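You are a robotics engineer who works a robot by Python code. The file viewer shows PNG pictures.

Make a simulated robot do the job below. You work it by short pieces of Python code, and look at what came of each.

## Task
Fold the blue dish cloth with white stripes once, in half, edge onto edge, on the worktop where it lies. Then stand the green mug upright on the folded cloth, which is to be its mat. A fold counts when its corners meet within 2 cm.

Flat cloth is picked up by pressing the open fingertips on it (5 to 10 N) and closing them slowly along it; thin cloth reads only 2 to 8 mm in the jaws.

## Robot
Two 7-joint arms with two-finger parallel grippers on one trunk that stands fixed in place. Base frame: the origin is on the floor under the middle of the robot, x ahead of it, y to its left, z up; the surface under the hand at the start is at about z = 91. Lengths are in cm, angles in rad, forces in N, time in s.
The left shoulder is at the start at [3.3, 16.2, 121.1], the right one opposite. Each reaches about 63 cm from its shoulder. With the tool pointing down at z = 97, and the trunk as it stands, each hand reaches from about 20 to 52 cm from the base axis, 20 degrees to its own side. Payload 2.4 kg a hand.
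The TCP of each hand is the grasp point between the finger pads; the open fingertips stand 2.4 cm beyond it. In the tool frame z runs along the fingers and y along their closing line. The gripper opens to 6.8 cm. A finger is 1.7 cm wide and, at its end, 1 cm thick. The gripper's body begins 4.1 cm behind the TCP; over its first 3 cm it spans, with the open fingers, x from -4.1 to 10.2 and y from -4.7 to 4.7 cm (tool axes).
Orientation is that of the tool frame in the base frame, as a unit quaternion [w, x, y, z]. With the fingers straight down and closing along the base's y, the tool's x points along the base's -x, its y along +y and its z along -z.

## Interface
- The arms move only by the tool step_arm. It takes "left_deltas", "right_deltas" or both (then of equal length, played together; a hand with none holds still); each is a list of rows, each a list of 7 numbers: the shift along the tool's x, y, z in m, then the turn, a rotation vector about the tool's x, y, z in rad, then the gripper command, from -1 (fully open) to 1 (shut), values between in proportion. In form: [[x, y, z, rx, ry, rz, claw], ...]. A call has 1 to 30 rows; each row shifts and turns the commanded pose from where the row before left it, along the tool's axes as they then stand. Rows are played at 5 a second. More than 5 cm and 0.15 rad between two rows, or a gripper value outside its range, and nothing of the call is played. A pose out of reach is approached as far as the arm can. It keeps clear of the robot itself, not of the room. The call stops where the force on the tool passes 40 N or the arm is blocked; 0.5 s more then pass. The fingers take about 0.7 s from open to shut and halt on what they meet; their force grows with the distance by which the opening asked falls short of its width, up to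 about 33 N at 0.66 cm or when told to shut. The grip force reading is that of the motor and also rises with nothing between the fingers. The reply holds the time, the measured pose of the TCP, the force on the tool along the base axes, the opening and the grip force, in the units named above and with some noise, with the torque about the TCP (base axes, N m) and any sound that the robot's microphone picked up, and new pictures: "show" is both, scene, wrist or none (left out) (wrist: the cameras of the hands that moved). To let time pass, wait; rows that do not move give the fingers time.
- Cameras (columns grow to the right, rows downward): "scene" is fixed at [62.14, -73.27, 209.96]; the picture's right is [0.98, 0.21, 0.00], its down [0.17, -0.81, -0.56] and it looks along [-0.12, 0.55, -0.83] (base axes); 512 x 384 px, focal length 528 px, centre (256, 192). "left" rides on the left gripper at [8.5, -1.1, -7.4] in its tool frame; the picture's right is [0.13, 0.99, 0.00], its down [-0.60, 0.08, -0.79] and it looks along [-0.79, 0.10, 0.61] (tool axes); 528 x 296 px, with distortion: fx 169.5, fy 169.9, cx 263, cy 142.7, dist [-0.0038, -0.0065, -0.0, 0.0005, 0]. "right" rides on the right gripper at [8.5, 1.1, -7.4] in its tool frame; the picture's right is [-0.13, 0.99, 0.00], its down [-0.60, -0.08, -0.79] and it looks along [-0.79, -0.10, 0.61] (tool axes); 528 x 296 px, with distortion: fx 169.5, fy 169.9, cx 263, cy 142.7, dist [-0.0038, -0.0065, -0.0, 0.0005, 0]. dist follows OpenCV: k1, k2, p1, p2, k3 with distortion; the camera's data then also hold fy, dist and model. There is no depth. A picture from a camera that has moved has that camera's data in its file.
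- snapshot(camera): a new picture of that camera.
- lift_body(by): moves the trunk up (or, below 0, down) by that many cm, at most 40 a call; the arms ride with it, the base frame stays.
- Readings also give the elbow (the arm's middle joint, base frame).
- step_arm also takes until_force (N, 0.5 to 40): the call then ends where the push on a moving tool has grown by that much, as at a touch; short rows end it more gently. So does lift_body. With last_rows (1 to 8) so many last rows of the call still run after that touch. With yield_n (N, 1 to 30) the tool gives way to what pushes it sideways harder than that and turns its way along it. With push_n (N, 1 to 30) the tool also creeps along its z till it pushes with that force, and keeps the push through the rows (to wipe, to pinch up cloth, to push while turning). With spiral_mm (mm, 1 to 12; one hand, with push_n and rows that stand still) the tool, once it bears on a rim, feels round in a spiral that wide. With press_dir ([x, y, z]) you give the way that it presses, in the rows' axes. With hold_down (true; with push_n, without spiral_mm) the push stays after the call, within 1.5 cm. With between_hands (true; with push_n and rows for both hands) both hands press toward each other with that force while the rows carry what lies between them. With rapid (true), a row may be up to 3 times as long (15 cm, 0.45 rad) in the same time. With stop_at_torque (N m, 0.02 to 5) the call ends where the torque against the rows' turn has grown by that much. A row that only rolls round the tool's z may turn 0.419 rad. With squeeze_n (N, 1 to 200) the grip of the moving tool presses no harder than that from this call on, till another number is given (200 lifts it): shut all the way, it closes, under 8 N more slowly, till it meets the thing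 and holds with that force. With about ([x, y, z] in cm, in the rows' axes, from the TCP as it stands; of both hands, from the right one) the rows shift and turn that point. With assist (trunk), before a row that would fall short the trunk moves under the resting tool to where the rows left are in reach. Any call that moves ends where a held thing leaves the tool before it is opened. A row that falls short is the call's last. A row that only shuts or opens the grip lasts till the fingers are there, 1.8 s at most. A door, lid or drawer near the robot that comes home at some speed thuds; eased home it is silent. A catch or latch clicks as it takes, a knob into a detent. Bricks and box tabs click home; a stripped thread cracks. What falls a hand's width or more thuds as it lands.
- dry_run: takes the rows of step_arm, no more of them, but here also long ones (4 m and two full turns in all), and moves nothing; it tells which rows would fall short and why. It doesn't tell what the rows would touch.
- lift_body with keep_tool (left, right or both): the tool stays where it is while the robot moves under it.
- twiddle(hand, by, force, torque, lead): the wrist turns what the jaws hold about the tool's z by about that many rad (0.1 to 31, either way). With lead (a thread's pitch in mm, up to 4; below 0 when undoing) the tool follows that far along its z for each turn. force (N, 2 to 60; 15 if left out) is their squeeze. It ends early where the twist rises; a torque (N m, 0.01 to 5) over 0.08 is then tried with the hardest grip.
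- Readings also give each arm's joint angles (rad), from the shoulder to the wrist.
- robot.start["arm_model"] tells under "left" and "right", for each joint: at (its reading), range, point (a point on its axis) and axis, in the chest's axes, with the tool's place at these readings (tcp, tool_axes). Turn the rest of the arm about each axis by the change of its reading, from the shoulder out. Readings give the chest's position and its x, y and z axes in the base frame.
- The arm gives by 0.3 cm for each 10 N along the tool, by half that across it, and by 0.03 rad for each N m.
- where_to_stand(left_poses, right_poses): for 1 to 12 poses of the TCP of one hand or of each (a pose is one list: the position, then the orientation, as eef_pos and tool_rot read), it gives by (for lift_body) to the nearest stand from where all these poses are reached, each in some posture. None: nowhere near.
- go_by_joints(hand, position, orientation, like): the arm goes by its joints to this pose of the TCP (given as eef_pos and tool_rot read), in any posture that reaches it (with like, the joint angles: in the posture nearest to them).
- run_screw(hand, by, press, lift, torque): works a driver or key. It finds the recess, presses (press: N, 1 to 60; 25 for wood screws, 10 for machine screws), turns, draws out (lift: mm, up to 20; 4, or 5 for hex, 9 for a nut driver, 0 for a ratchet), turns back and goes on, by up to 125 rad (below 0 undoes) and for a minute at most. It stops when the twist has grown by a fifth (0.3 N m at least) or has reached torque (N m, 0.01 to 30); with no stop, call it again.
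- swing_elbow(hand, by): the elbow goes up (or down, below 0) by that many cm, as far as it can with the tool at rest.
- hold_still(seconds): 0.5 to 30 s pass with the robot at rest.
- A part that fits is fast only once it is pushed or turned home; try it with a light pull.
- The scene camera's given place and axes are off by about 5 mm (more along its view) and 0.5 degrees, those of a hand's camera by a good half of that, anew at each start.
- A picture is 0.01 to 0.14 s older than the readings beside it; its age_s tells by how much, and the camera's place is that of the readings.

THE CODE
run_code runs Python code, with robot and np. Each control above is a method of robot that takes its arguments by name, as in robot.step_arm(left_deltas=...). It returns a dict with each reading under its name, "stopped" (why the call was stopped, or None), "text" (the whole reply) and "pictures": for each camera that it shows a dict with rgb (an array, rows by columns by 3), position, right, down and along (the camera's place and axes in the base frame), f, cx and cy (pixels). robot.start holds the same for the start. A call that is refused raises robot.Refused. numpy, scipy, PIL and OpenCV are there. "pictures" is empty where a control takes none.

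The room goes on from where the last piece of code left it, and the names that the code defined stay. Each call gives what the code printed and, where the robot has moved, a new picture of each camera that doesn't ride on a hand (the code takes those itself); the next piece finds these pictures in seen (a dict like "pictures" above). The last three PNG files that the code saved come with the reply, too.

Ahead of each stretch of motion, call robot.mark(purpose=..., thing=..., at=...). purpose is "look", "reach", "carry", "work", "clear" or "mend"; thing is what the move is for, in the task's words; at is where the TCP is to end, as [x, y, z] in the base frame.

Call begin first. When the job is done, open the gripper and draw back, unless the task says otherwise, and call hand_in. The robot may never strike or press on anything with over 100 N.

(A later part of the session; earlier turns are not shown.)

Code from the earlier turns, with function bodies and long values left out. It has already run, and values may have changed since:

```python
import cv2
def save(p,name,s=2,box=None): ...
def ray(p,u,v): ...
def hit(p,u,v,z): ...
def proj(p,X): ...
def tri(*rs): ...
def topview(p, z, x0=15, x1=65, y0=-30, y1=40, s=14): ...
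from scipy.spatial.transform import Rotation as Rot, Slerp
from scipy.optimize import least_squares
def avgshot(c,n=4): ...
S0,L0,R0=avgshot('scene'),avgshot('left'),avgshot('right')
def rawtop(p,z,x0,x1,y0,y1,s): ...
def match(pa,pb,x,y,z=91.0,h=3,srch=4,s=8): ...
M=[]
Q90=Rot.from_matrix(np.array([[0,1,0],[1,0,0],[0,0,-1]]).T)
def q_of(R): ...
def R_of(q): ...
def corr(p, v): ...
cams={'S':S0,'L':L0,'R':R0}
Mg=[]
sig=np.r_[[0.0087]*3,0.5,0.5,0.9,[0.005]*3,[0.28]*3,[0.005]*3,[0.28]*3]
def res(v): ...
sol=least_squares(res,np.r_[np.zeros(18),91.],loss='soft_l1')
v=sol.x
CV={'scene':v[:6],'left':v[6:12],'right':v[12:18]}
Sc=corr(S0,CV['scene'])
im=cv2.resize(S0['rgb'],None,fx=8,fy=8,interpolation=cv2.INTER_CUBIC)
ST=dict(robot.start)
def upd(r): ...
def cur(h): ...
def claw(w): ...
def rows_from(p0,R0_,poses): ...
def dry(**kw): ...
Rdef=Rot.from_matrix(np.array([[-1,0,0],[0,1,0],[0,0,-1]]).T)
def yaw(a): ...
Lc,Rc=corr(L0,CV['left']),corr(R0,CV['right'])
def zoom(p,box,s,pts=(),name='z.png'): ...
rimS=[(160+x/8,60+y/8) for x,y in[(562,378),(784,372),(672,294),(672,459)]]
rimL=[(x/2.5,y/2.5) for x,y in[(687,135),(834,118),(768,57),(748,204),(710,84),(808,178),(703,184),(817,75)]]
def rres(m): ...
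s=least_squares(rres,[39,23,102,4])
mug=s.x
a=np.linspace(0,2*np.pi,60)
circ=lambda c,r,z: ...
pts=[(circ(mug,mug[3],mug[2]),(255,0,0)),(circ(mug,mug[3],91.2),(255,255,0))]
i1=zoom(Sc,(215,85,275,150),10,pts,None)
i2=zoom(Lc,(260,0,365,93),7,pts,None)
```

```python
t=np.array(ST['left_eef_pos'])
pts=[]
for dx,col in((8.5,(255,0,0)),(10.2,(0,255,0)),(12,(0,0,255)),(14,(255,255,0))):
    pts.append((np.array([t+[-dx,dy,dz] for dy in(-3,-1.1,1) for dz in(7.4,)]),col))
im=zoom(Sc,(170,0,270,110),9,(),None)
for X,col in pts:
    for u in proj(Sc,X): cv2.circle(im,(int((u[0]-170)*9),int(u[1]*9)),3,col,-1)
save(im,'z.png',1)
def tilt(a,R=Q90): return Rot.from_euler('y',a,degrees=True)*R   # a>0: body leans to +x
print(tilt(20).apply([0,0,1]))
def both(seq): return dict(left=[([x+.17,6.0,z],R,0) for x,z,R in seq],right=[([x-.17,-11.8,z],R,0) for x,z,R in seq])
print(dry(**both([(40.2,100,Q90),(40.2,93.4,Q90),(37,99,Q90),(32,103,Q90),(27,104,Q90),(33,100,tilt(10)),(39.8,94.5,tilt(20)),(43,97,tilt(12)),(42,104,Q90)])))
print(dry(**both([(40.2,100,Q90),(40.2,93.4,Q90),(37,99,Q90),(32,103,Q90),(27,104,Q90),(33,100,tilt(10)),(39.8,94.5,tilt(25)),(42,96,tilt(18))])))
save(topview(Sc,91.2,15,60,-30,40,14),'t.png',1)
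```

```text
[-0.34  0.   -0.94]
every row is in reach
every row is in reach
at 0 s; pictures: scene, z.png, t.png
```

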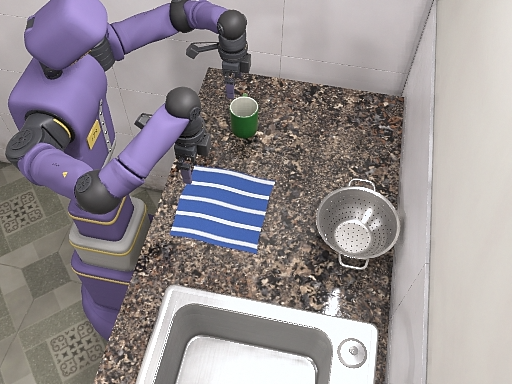

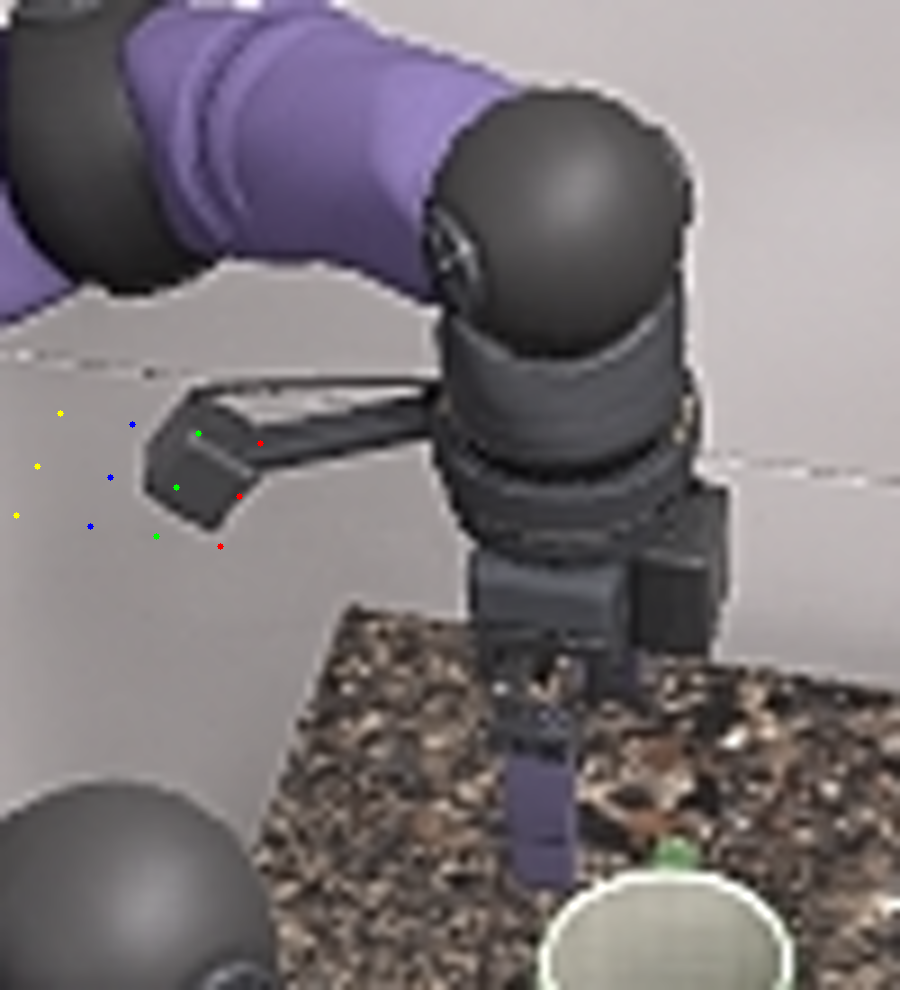

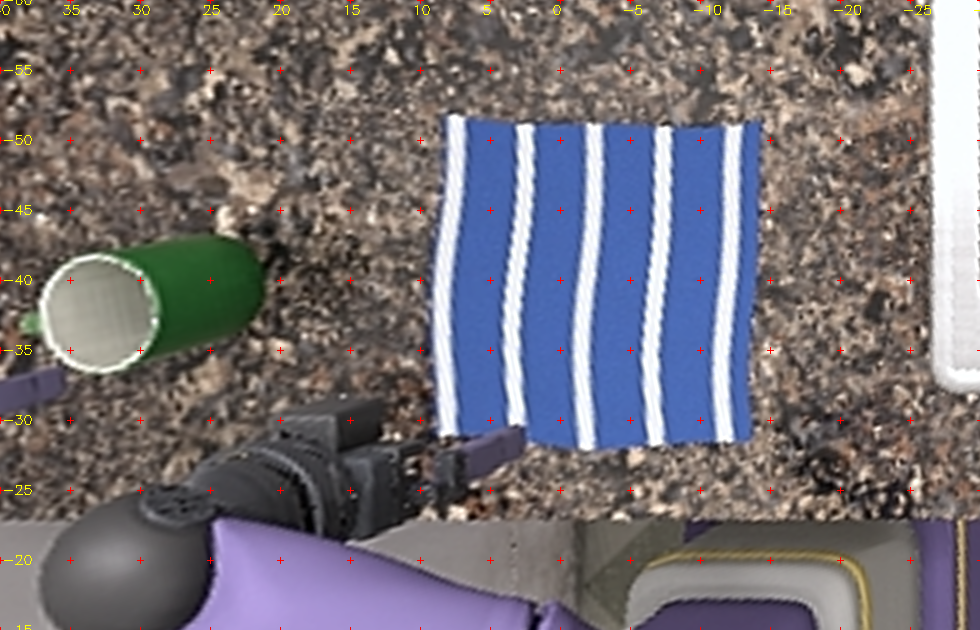

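```python
def sm(s): s=np.clip(s,0,1); return s*s*(3-2*s)
def line(h,p1,R1,w0,w1,n,lead=1.0):
    p0,Ra=cur(h); sl=Slerp([0,1],Rot.concatenate([Ra,R1])); out=[]
    for i in range(1,n+1):
        s=sm(i/n); sxy=sm(i/n*lead)
        p=p0+(np.array(p1)-p0)*np.array([sxy,sxy,s])
        k=min(1,np.floor(i/n*5+1e-9)/4)
        out.append((p,sl([s])[0],claw(w0+(w1-w0)*k)))
    return out
def status(r):
    print('stopped',r['stopped'],'t',r.get('clock'))
    for h in('left','right'):
        print(h,r[h+'_eef_pos'],r[h+'_tool_rot'],'F',r[h+'_contact_force'],'T',r[h+'_ft_torque'],'w',r[h+'_gripper_width'],'g',r[h+'_grip_force'],'elb',r[h+'_elbow'])
def go(left=None,right=None,**kw):
    a={}
    if left is not None:a['left_deltas']=rows_from(*cur('left'),left)
    if right is not None:a['right_deltas']=rows_from(*cur('right'),right)
    r=upd(robot.step_arm(**a,**kw)); status(r); return r
def shots(n=2):
    return [corr(avgshot(c,n),CV[c]) for c in('scene','left','right')]
pl=line('left',[40.35,6.3,95.6],Q90,6.8,4.6,18,1.12)
pr=line('right',[40.0,-11.7,95.6],Q90,6.8,4.6,18,1.12)
d=dry(left=pl,right=pr);print(d)
if d.startswith('every'):
    robot.mark(purpose='reach',thing='blue dish cloth with white stripes',at=[40.35,6.3,93.7])
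    r=go(pl,pr)
    S1,L1,R1=shots()
    save(L1,'l.png',2.5);save(R1,'r.png',2.5)
    save(np.hstack([topview(L1,91.35,24,56,-19,14,20),topview(R1,91.35,24,56,-19,14,20)]),'t.png',1)
```

```text
every row is in reach
stopped None t 4.7
left [40.17, 6.15, 95.64] [-0.001, 0.707, 0.707, 0.001] F [-0.1, -0.1, 0.4] T [0.0, 0.02, 0.0] w 4.56 g 0.0 elb [25.59, 23.26, 115.49]
right [39.81, -11.87, 95.63] [0.0, 0.707, 0.708, -0.001] F [-0.6, 0.4, 0.0] T [0.01, 0.02, -0.03] w 4.61 g 0.1 elb [24.74, -27.6, 118.85]
at 5 s; pictures: scene, l.png, r.png, t.png
```

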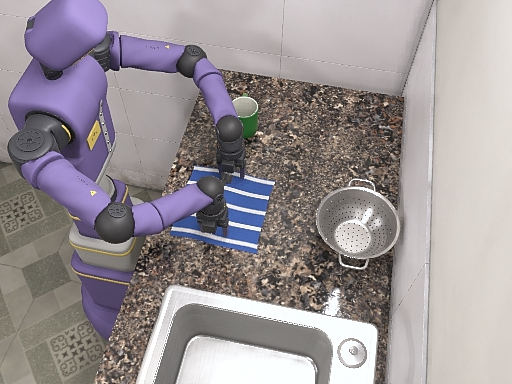

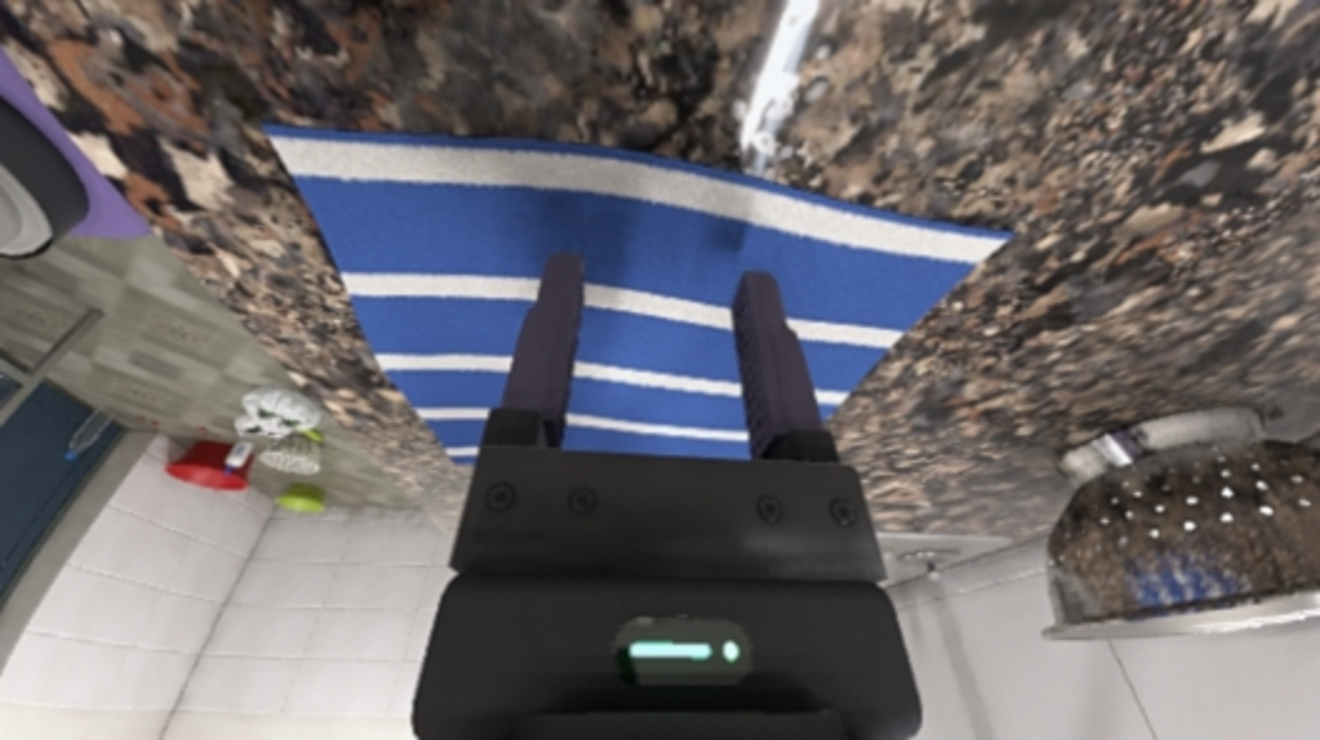

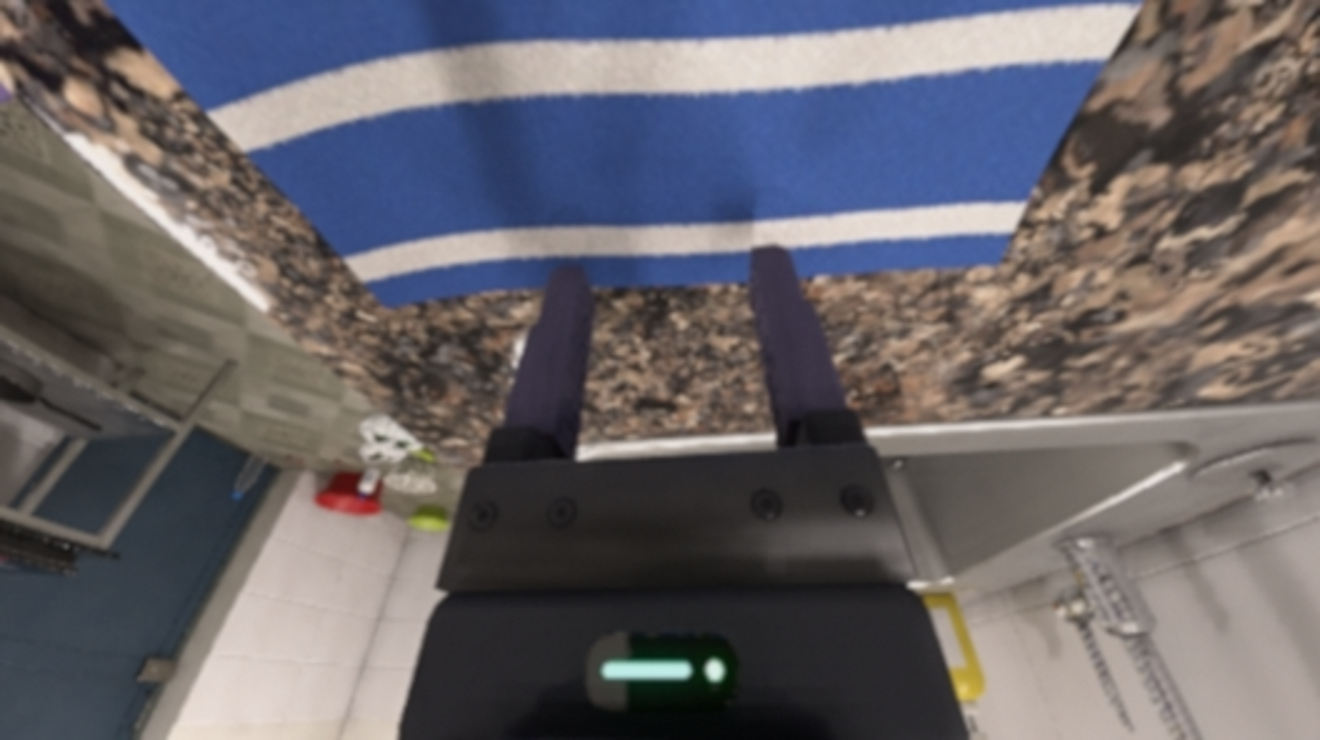

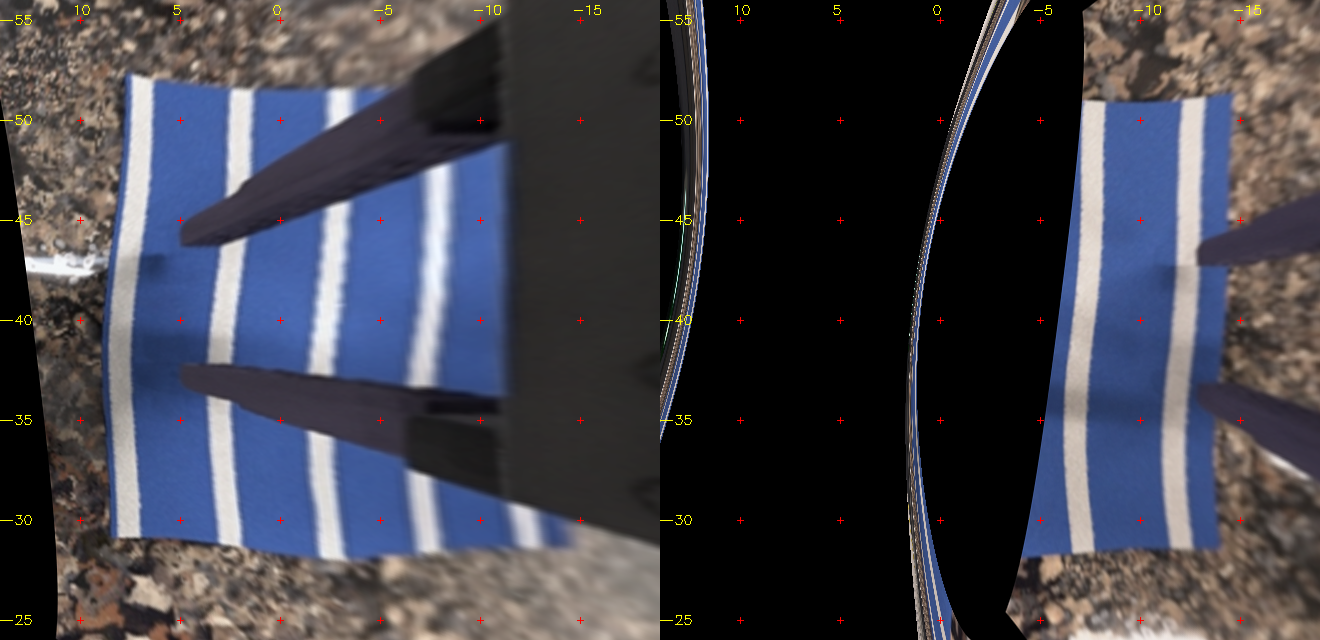

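```python
w0=claw(4.6)
robot.mark(purpose='reach',thing='blue dish cloth with white stripes',at=[40.3,6.2,93.6])
r=go([([40.27,6.2,94.9],Q90,w0),([40.32,6.2,94.2],Q90,w0)],[([39.85,-11.85,94.9],Q90,w0),([39.87,-11.85,94.2],Q90,w0)])
r=upd(robot.step_arm(left_deltas=[[0,0,0,0,0,0,w0]]*7,right_deltas=[[0,0,0,0,0,0,w0]]*7,push_n=7));status(r);print(r['text'])
S2,L2,R2=shots()
save(L2,'l.png',2.5);save(R2,'r.png',2.5)
```

```text
stopped None t 5.5
left [40.22, 6.2, 94.2] [-0.001, 0.708, 0.706, 0.001] F [0.0, -1.0, -0.4] T [0.03, 0.01, 0.03] w 4.56 g 0.1 elb [25.35, 22.86, 115.07]
right [39.94, -11.84, 94.33] [0.0, 0.706, 0.708, 0.002] F [0.2, 0.4, -0.5] T [0.0, 0.03, -0.01] w 4.61 g 0.0 elb [24.67, -27.32, 118.09]
stopped None t 7.0
left [40.29, 6.34, 93.59] [0.001, 0.708, 0.706, 0.001] F [1.0, -0.4, 7.5] T [-0.05, 0.01, -0.03] w 4.56 g 0.0 elb [25.54, 22.87, 114.63]
right [39.9, -11.94, 93.68] [0.0, 0.707, 0.707, 0.001] F [-1.2, 0.2, 7.3] T [0.01, 0.11, -0.02] w 4.61 g 0.1 elb [24.59, -26.76, 117.6]
clock: 7.0
left_eef_pos: [40.29, 6.34, 93.59]
left_tool_rot: [0.001, 0.708, 0.706, 0.001]
left_contact_force: [1.0, -0.4, 7.5]
left_mean force: [1.09, -0.23, 3.4]
left_ft_torque: [-0.05, 0.01, -0.03]
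left_gripper_width: 4.56
left_grip_force: 0.0
left_joint angles: [1.344, 0.384, -1.58, 1.337, 1.337, -1.398, -0.597]
left_elbow: [25.54, 22.87, 114.63]
right_eef_pos: [39.9, -11.94, 93.68]
right_tool_rot: [0.0, 0.707, 0.707, 0.001]
right_contact_force: [-1.2, 0.2, 7.3]
right_mean force: [-0.03, 0.49, 2.8]
right_ft_torque: [0.01, 0.11, -0.02]
right_gripper_width: 4.61
right_grip_force: 0.1
right_joint angles: [1.494, 0.562, -1.819, 1.45, -1.651, 1.239, -0.654]
right_elbow: [24.59, -26.76, 117.6]
left joints allow a turn about the tool's z of: [2.269, -3.665]
right joints allow a turn about the tool's z of: [3.665, -2.269]
trunk travel left (down, up): [-42.5, 42.4]
chest position: [1.83, -0.0, 121.19]
chest axes: [[0.9983, 0.0, -0.0574], [0.0, 1.0, 0.0001], [0.0574, -0.0001, 0.9983]]
at 7 s; pictures: scene, l.png, r.png
```

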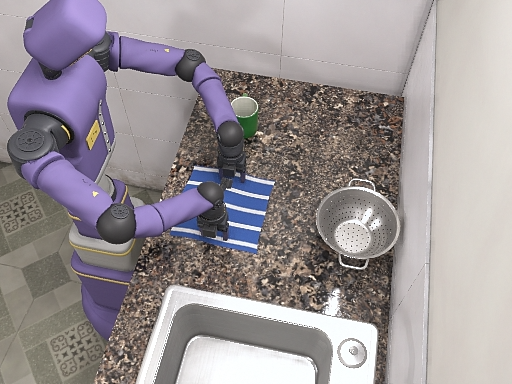

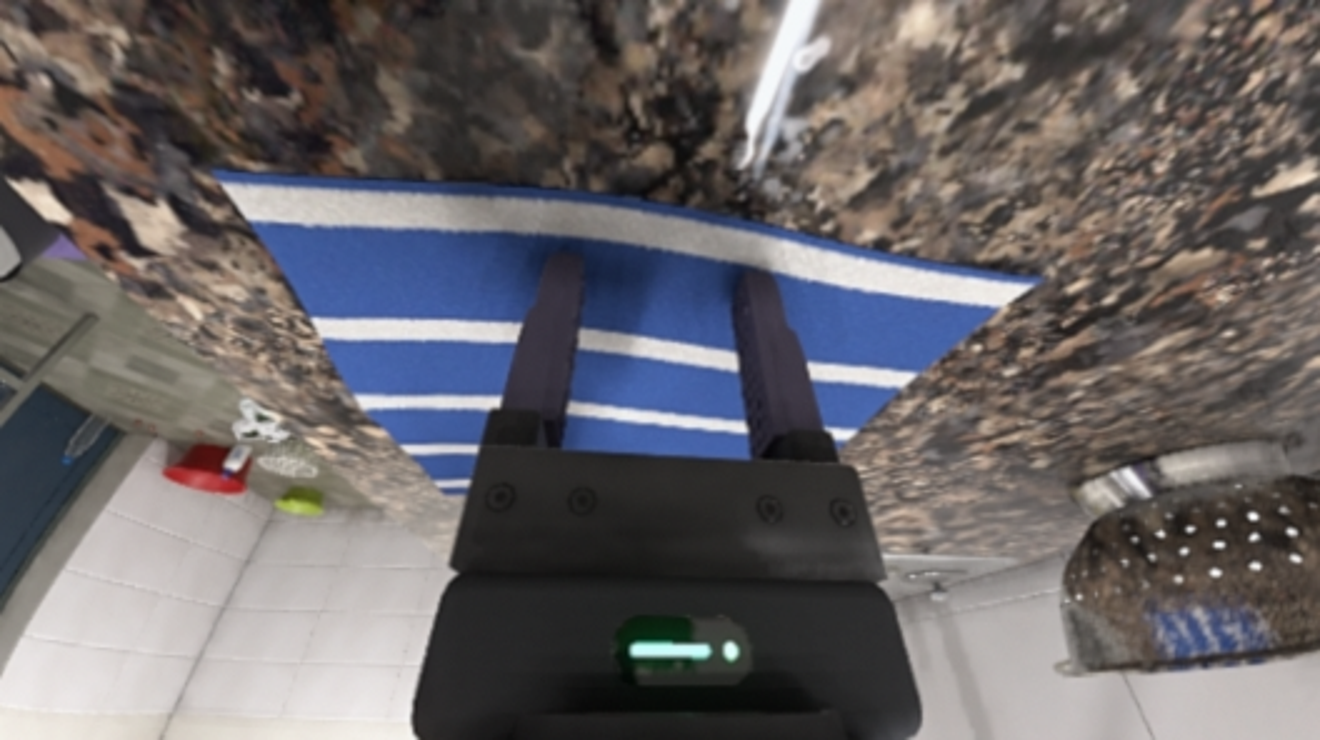

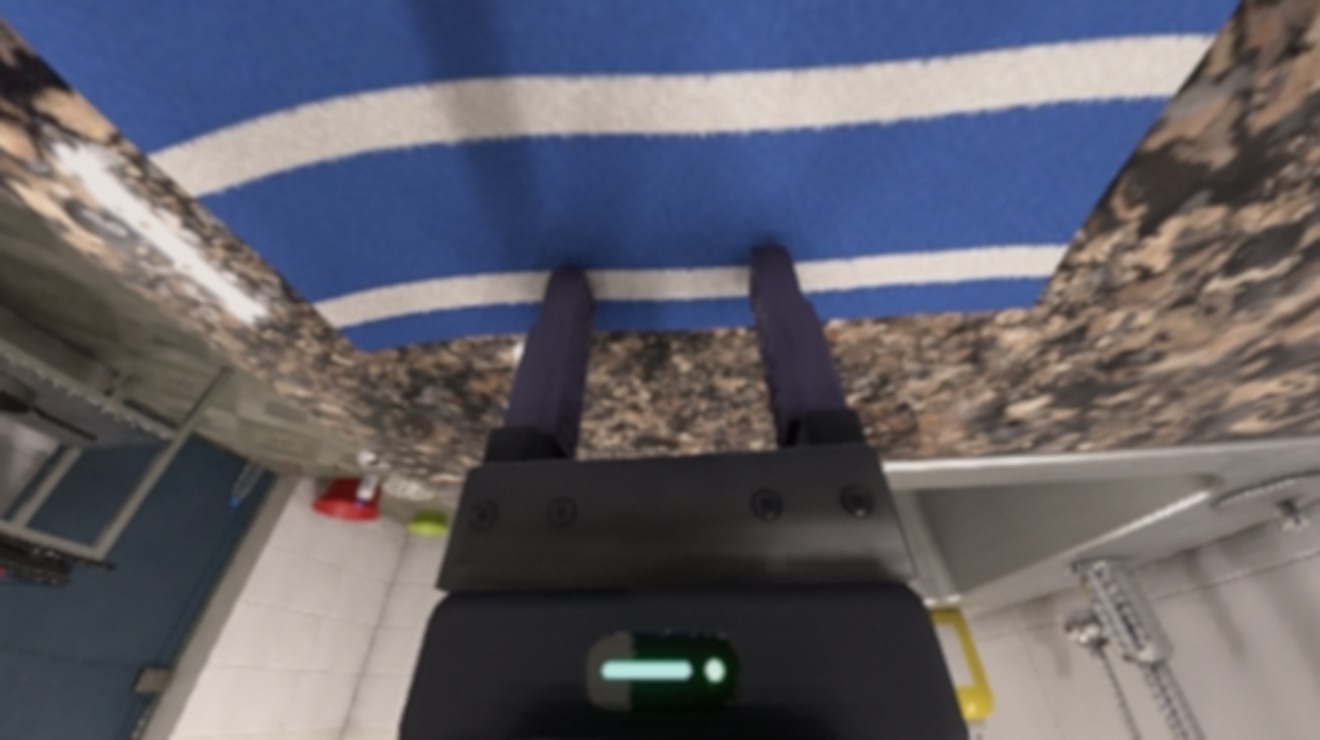

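```python
robot.mark(purpose='work',thing='blue dish cloth with white stripes',at=[40.3,6.3,93.6])
rows=[[0,0,0,0,0,0,claw(w)] for w in np.linspace(4.6,0,13)[1:]]+[[0,0,0,0,0,0,1]]
r=upd(robot.step_arm(left_deltas=rows,right_deltas=rows,push_n=7));status(r)
S3,L3,R3=shots()
save(L3,'l.png',2.5);save(R3,'r.png',2.5)
save(np.hstack([topview(L3,91.35,24,56,-19,14,20),topview(R3,91.35,24,56,-19,14,20)]),'t.png',1)
```

```text
stopped None t 17.0
left [40.29, 6.33, 93.59] [0.004, 0.709, 0.705, 0.001] F [-0.1, -2.0, 6.6] T [0.01, 0.05, 0.0] w 0.21 g 33.1 elb [25.42, 22.89, 114.64]
right [39.94, -11.94, 93.68] [0.001, 0.708, 0.706, 0.0] F [-0.5, 0.9, 6.6] T [-0.05, 0.06, -0.02] w 0.26 g 7.9 elb [24.82, -26.78, 117.72]
at 17 s; pictures: scene, l.png, r.png, t.png
```

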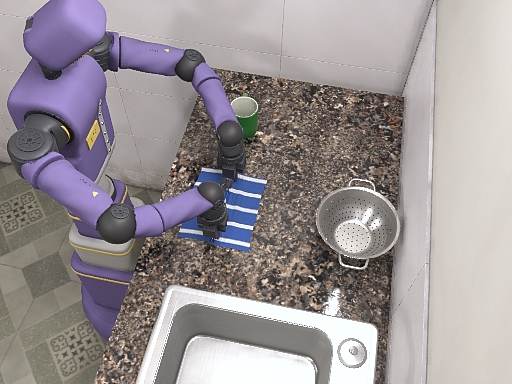

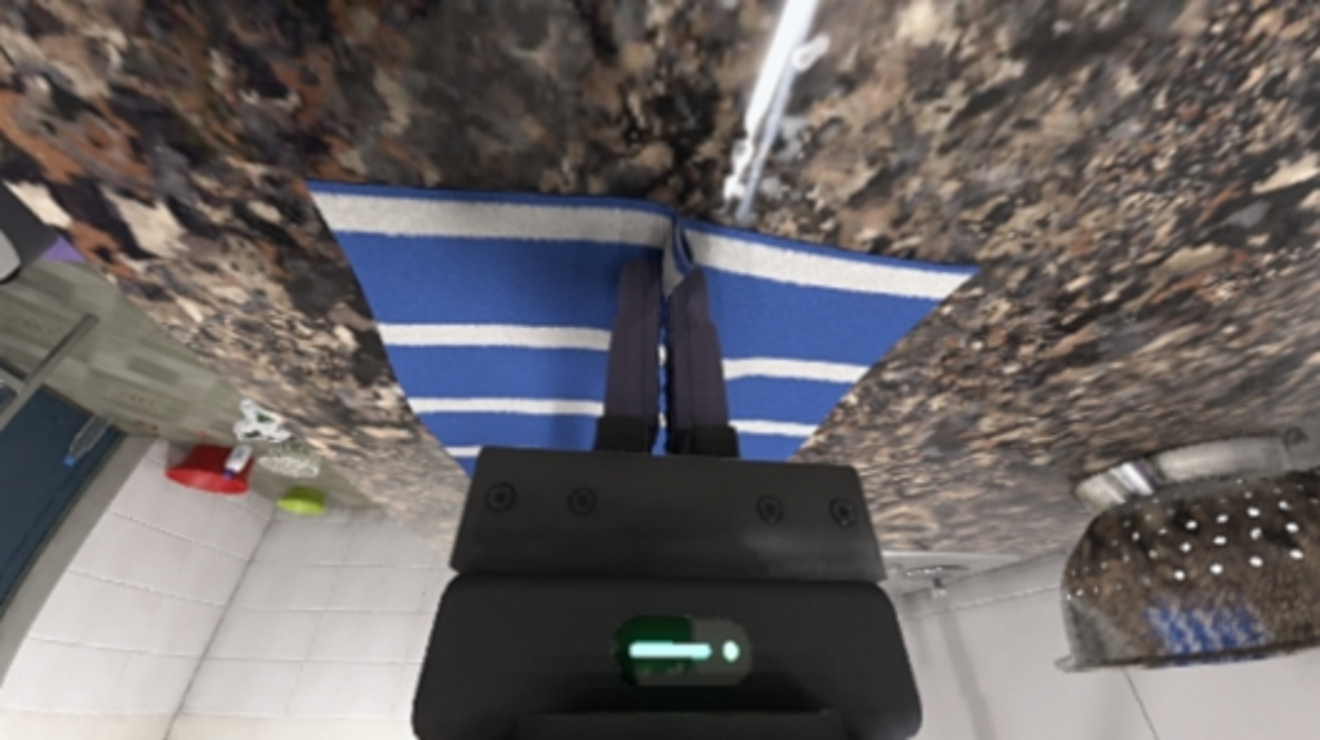

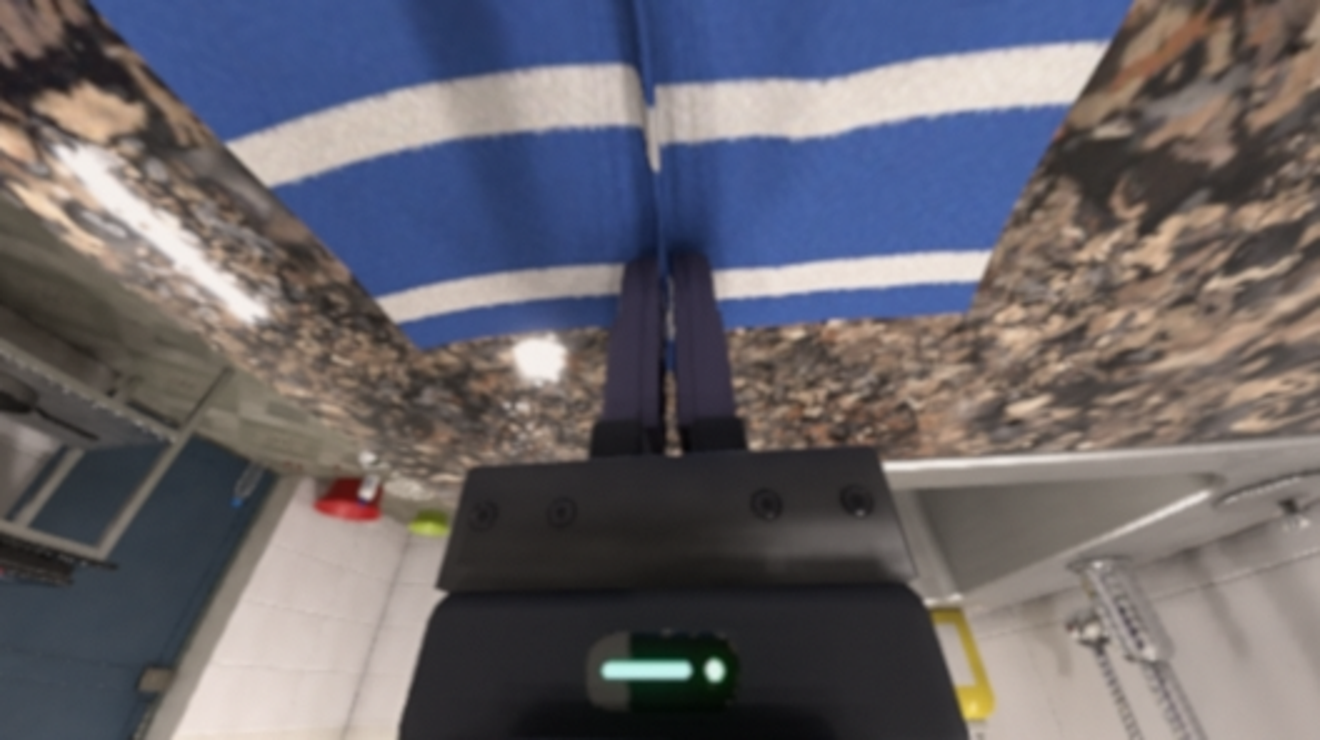

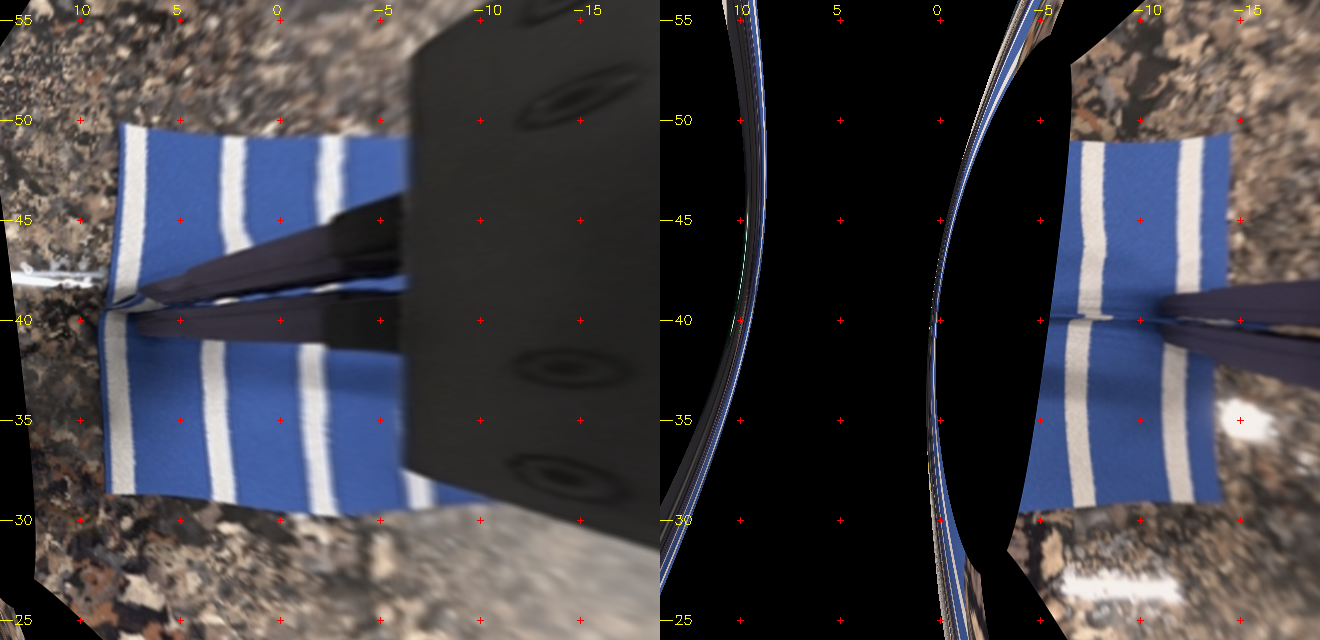

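```python
from scipy.interpolate import CubicSpline
def spline(pts,n,ease=True):
    pts=np.array(pts,float); d=np.r_[0,np.cumsum(np.linalg.norm(np.diff(pts[:,:3],axis=0),axis=1))]
    cs=CubicSpline(d/d[-1],pts,bc_type='natural'); s=np.arange(1,n+1)/n
    return cs(sm(s) if ease else s)
pL,_=cur('left');pR,_=cur('right')
path=spline([[0,0,0],[-0.6,0,3.2],[-3.2,0,7.4],[-7.2,0,10.1],[-12,0,11.0]],15)
pl=[(pL+d,Q90,1) for d in path];pr=[(pR+d,Q90,1) for d in path]
d=dry(left=pl,right=pr);print(d)
if d.startswith('every'):
    robot.mark(purpose='work',thing='blue dish cloth with white stripes',at=list(map(float,pl[-1][0])))
    r=go(pl,pr)
    S4,L4,R4=shots()
    save(L4,'l.png',2.5);save(R4,'r.png',2.5);save(S4,'s.png',6,(140,110,300,270))
```

```text
every row is in reach
stopped None t 20.3
left [28.26, 6.21, 104.35] [-0.003, 0.705, 0.709, -0.001] F [0.9, 0.2, 0.8] T [0.02, 0.02, -0.04] w 0.21 g 33.2 elb [24.3, 28.05, 119.52]
right [27.79, -11.92, 104.31] [0.001, 0.708, 0.706, 0.0] F [-0.1, 0.6, 0.3] T [0.0, 0.02, 0.01] w 0.26 g 7.5 elb [20.53, -32.83, 123.18]
at 21 s; pictures: scene, l.png, r.png, s.png
```

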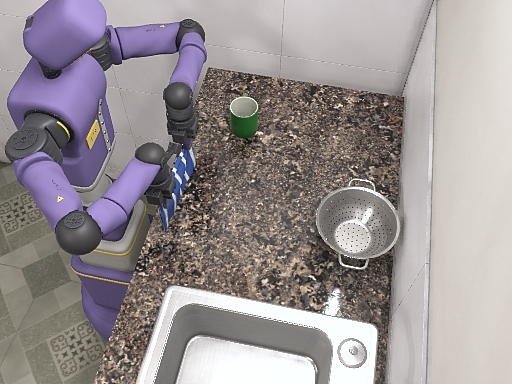

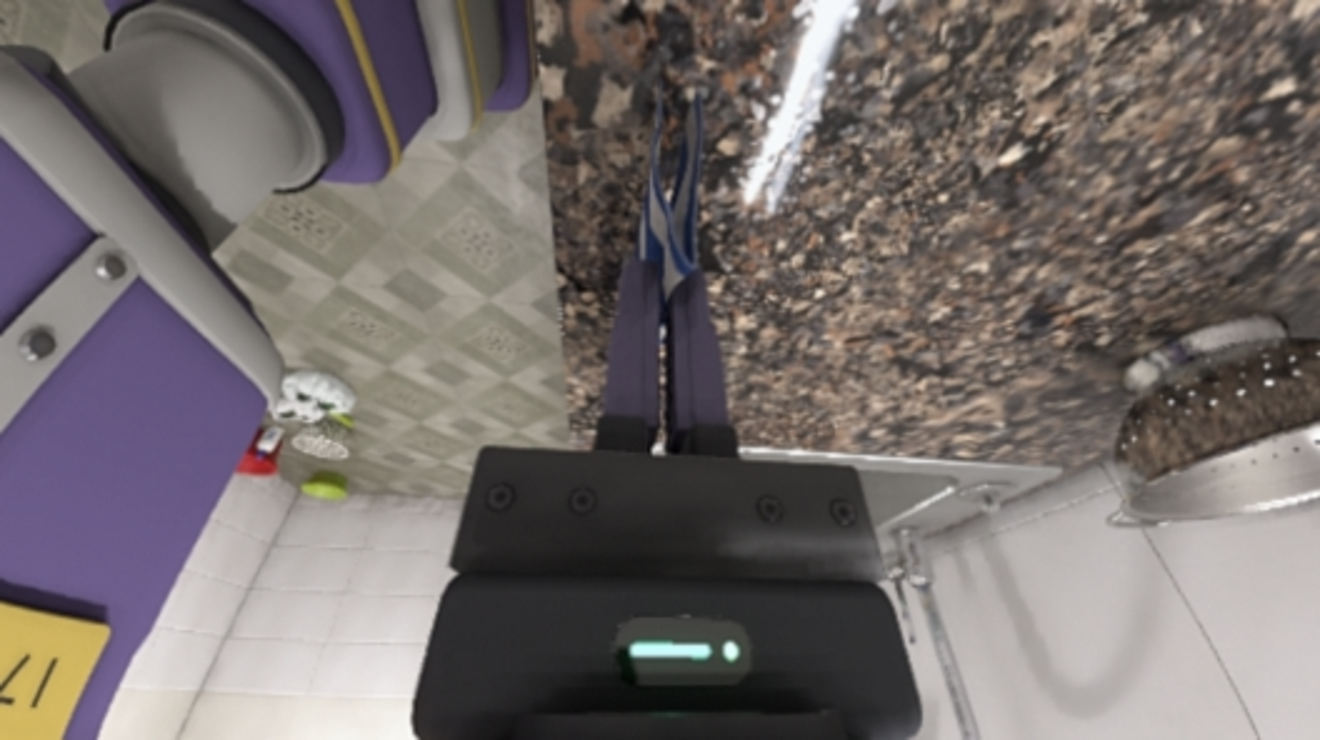

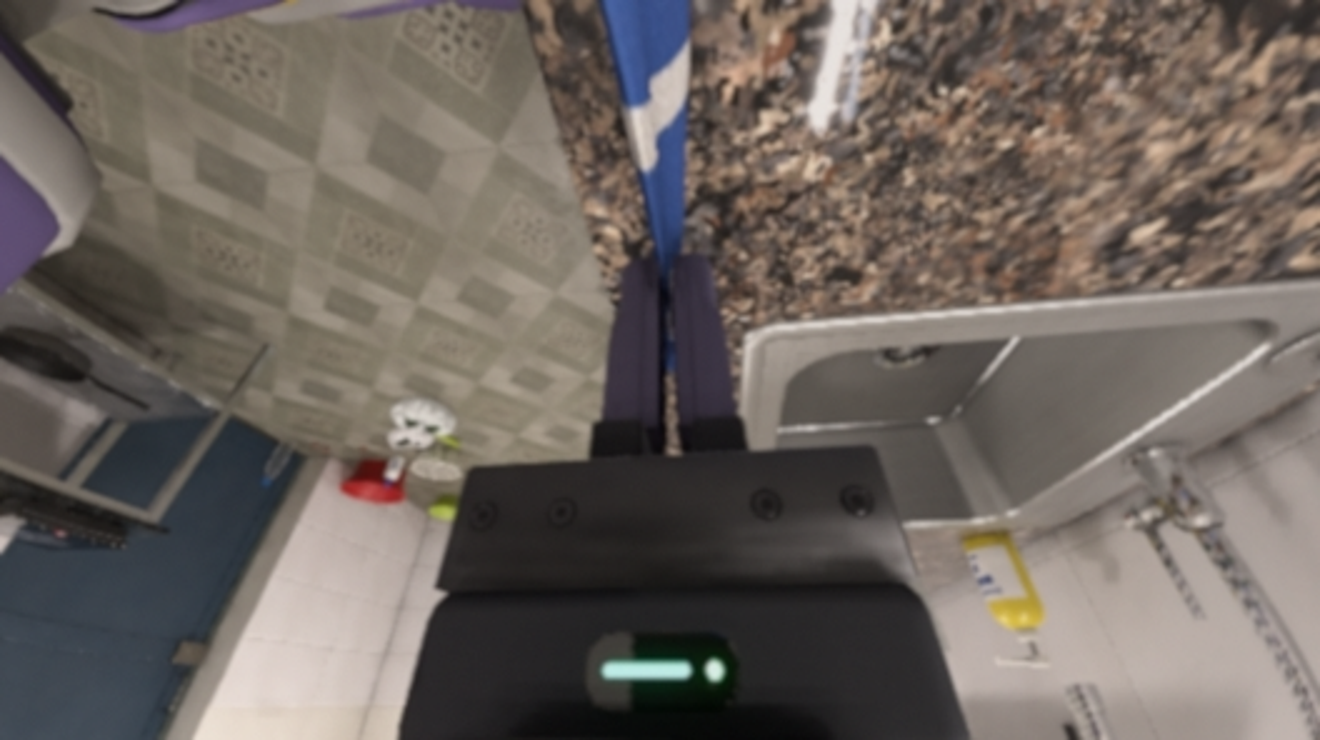

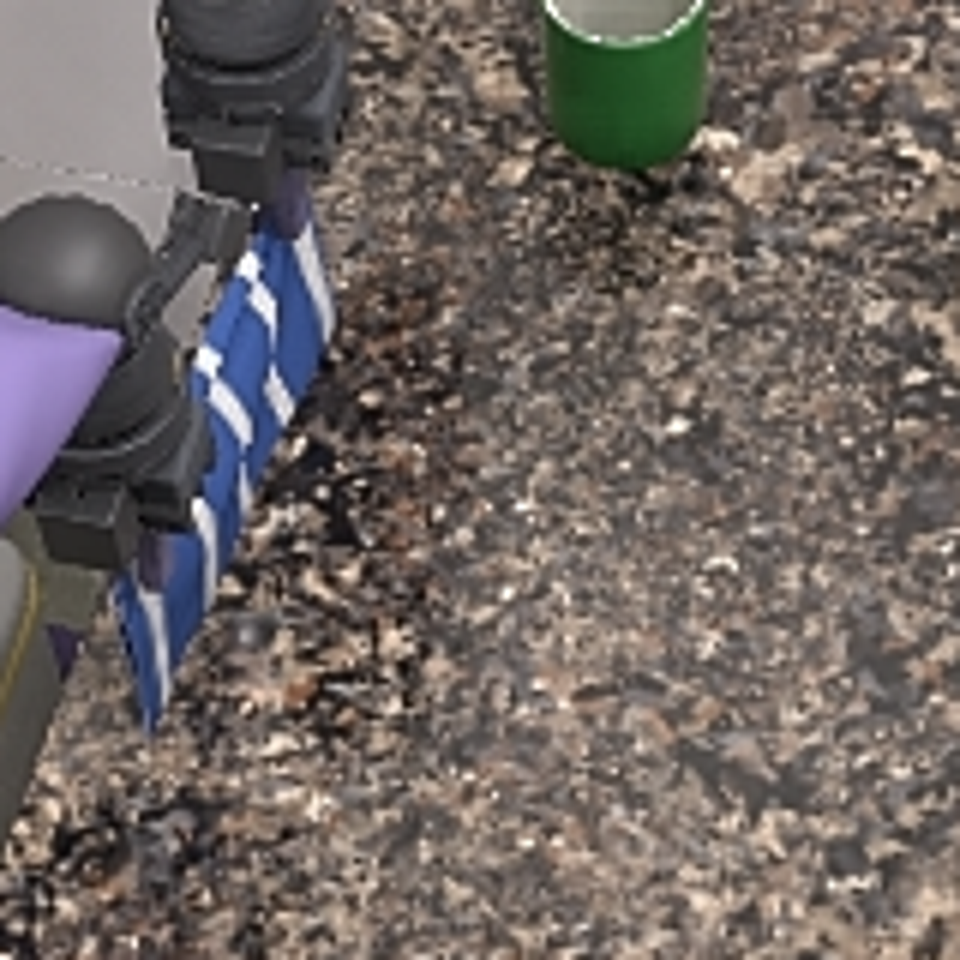

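```python
pL,_=cur('left');pR,_=cur('right')
path=spline([[0,0,10.75,0],[1.1,0,9.3,1],[3.2,0,7.3,4],[6.0,0,4.8,10],[8.8,0,2.5,17],[11.3,0,1.1,22]],18)
def tipposes(p0,path,cl,dz=0):
    out=[]
    for i,(dx,dy,h,a) in enumerate(path):
        R=tilt(a); tip=np.array([p0[0]+dx,p0[1]+dy,91.2+h+dz])
        out.append((tip-R.apply([0,0,2.4]),R,cl if np.isscalar(cl) else cl[i]))
    return out
pl=tipposes(pL,path,1);pr=tipposes(pR+[0.1,0,0],path,1)
d=dry(left=pl,right=pr);print(d,pl[-1][0])
if d.startswith('every'):
    robot.mark(purpose='work',thing='blue dish cloth with white stripes',at=list(map(float,pl[-1][0])))
    r=go(pl,pr)
    S5,L5,R5=shots()
    save(L5,'l.png',2.5);save(R5,'r.png',2.5);save(S5,'s.png',6,(140,110,300,270))
```

```text
every row is in reach [40.46  6.21 94.53]
stopped None t 25.7
left [40.96, 6.14, 94.43] [-0.133, 0.694, 0.695, -0.136] F [0.1, -0.3, 0.3] T [-0.02, -0.03, -0.03] w 0.21 g 32.7 elb [26.7, 14.84, 115.18]
right [40.21, -11.75, 94.53] [-0.135, 0.692, 0.696, -0.135] F [0.2, 0.3, 0.6] T [0.01, 0.02, 0.04] w 0.26 g 8.2 elb [26.34, -20.86, 116.56]
at 26 s; pictures: scene, l.png, r.png, s.png
```

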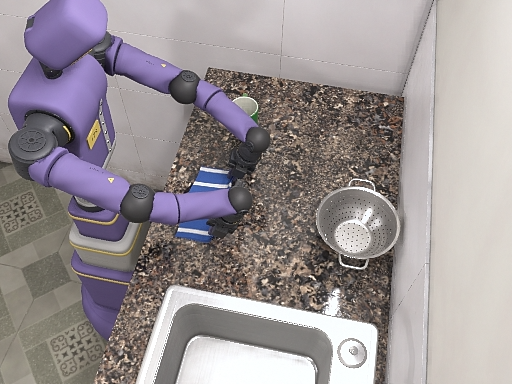

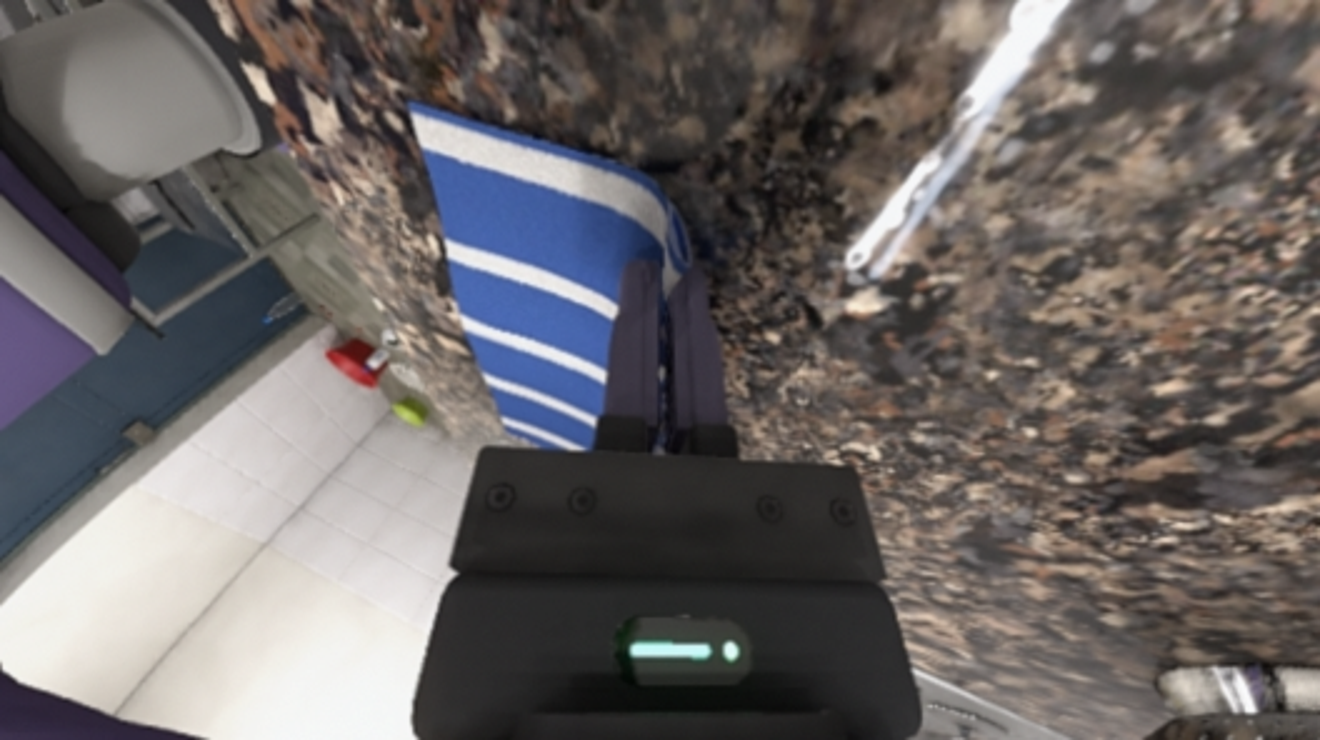

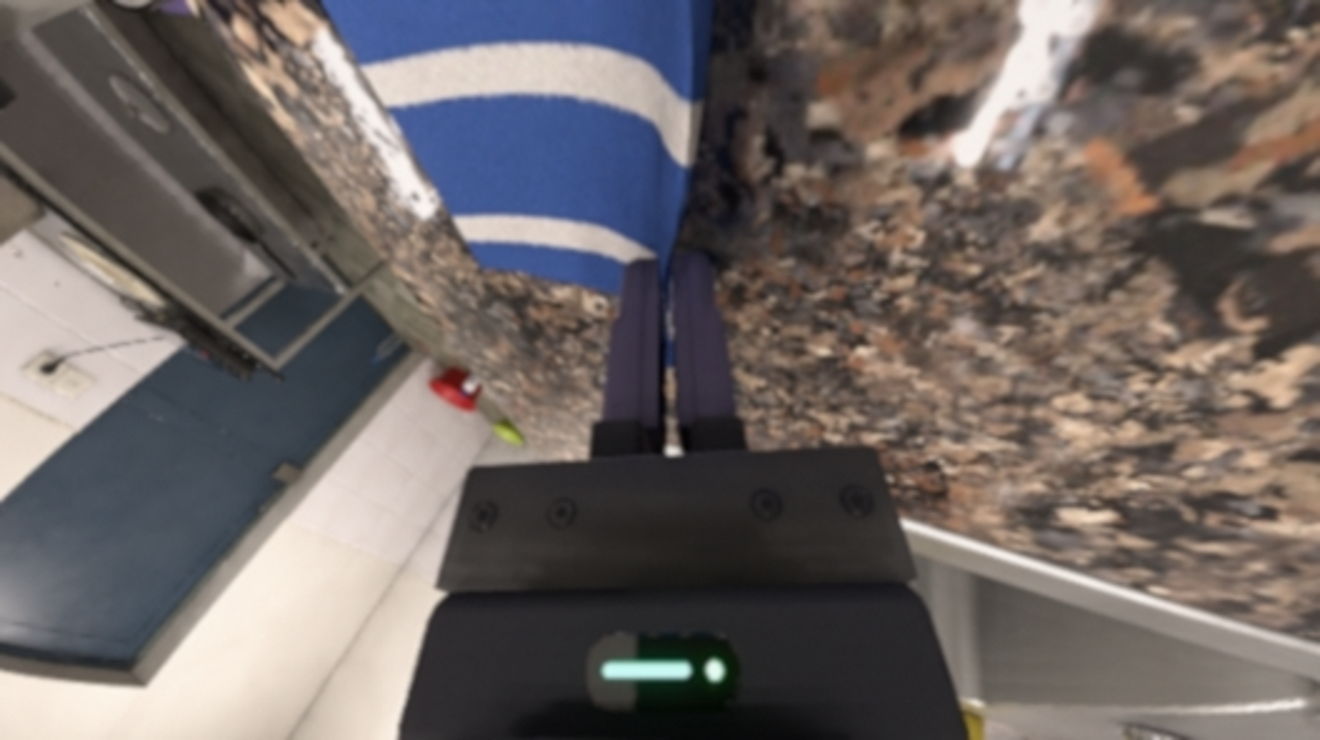

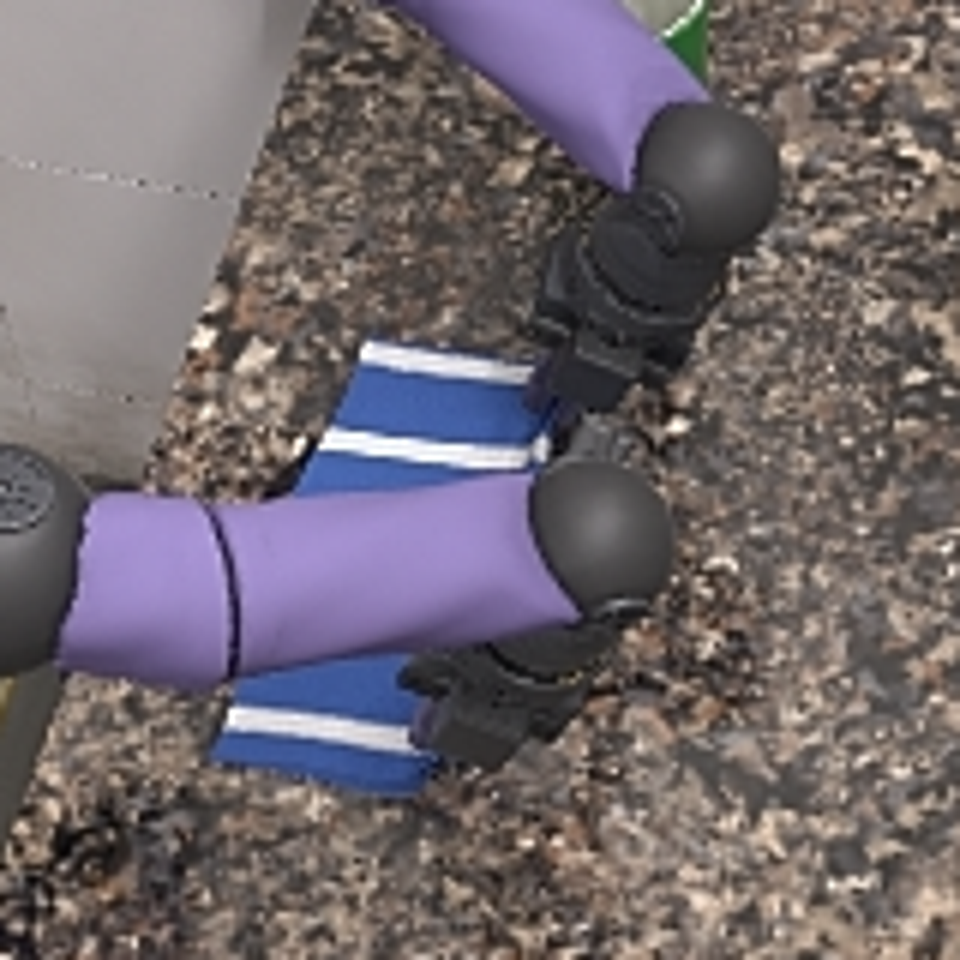

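```python
S5,L5,R5=shots(6)
zoom(L5,(150,28,290,125),9,name='l.png')
zoom(R5,(160,70,280,135),10,name='r.png')
save(np.hstack([topview(L5,91.4,26,46,-19,14,22),topview(S5,91.4,26,46,-19,14,22)]),'t.png',1)
```

```text
at 26 s; pictures: l.png, r.png, t.png
```

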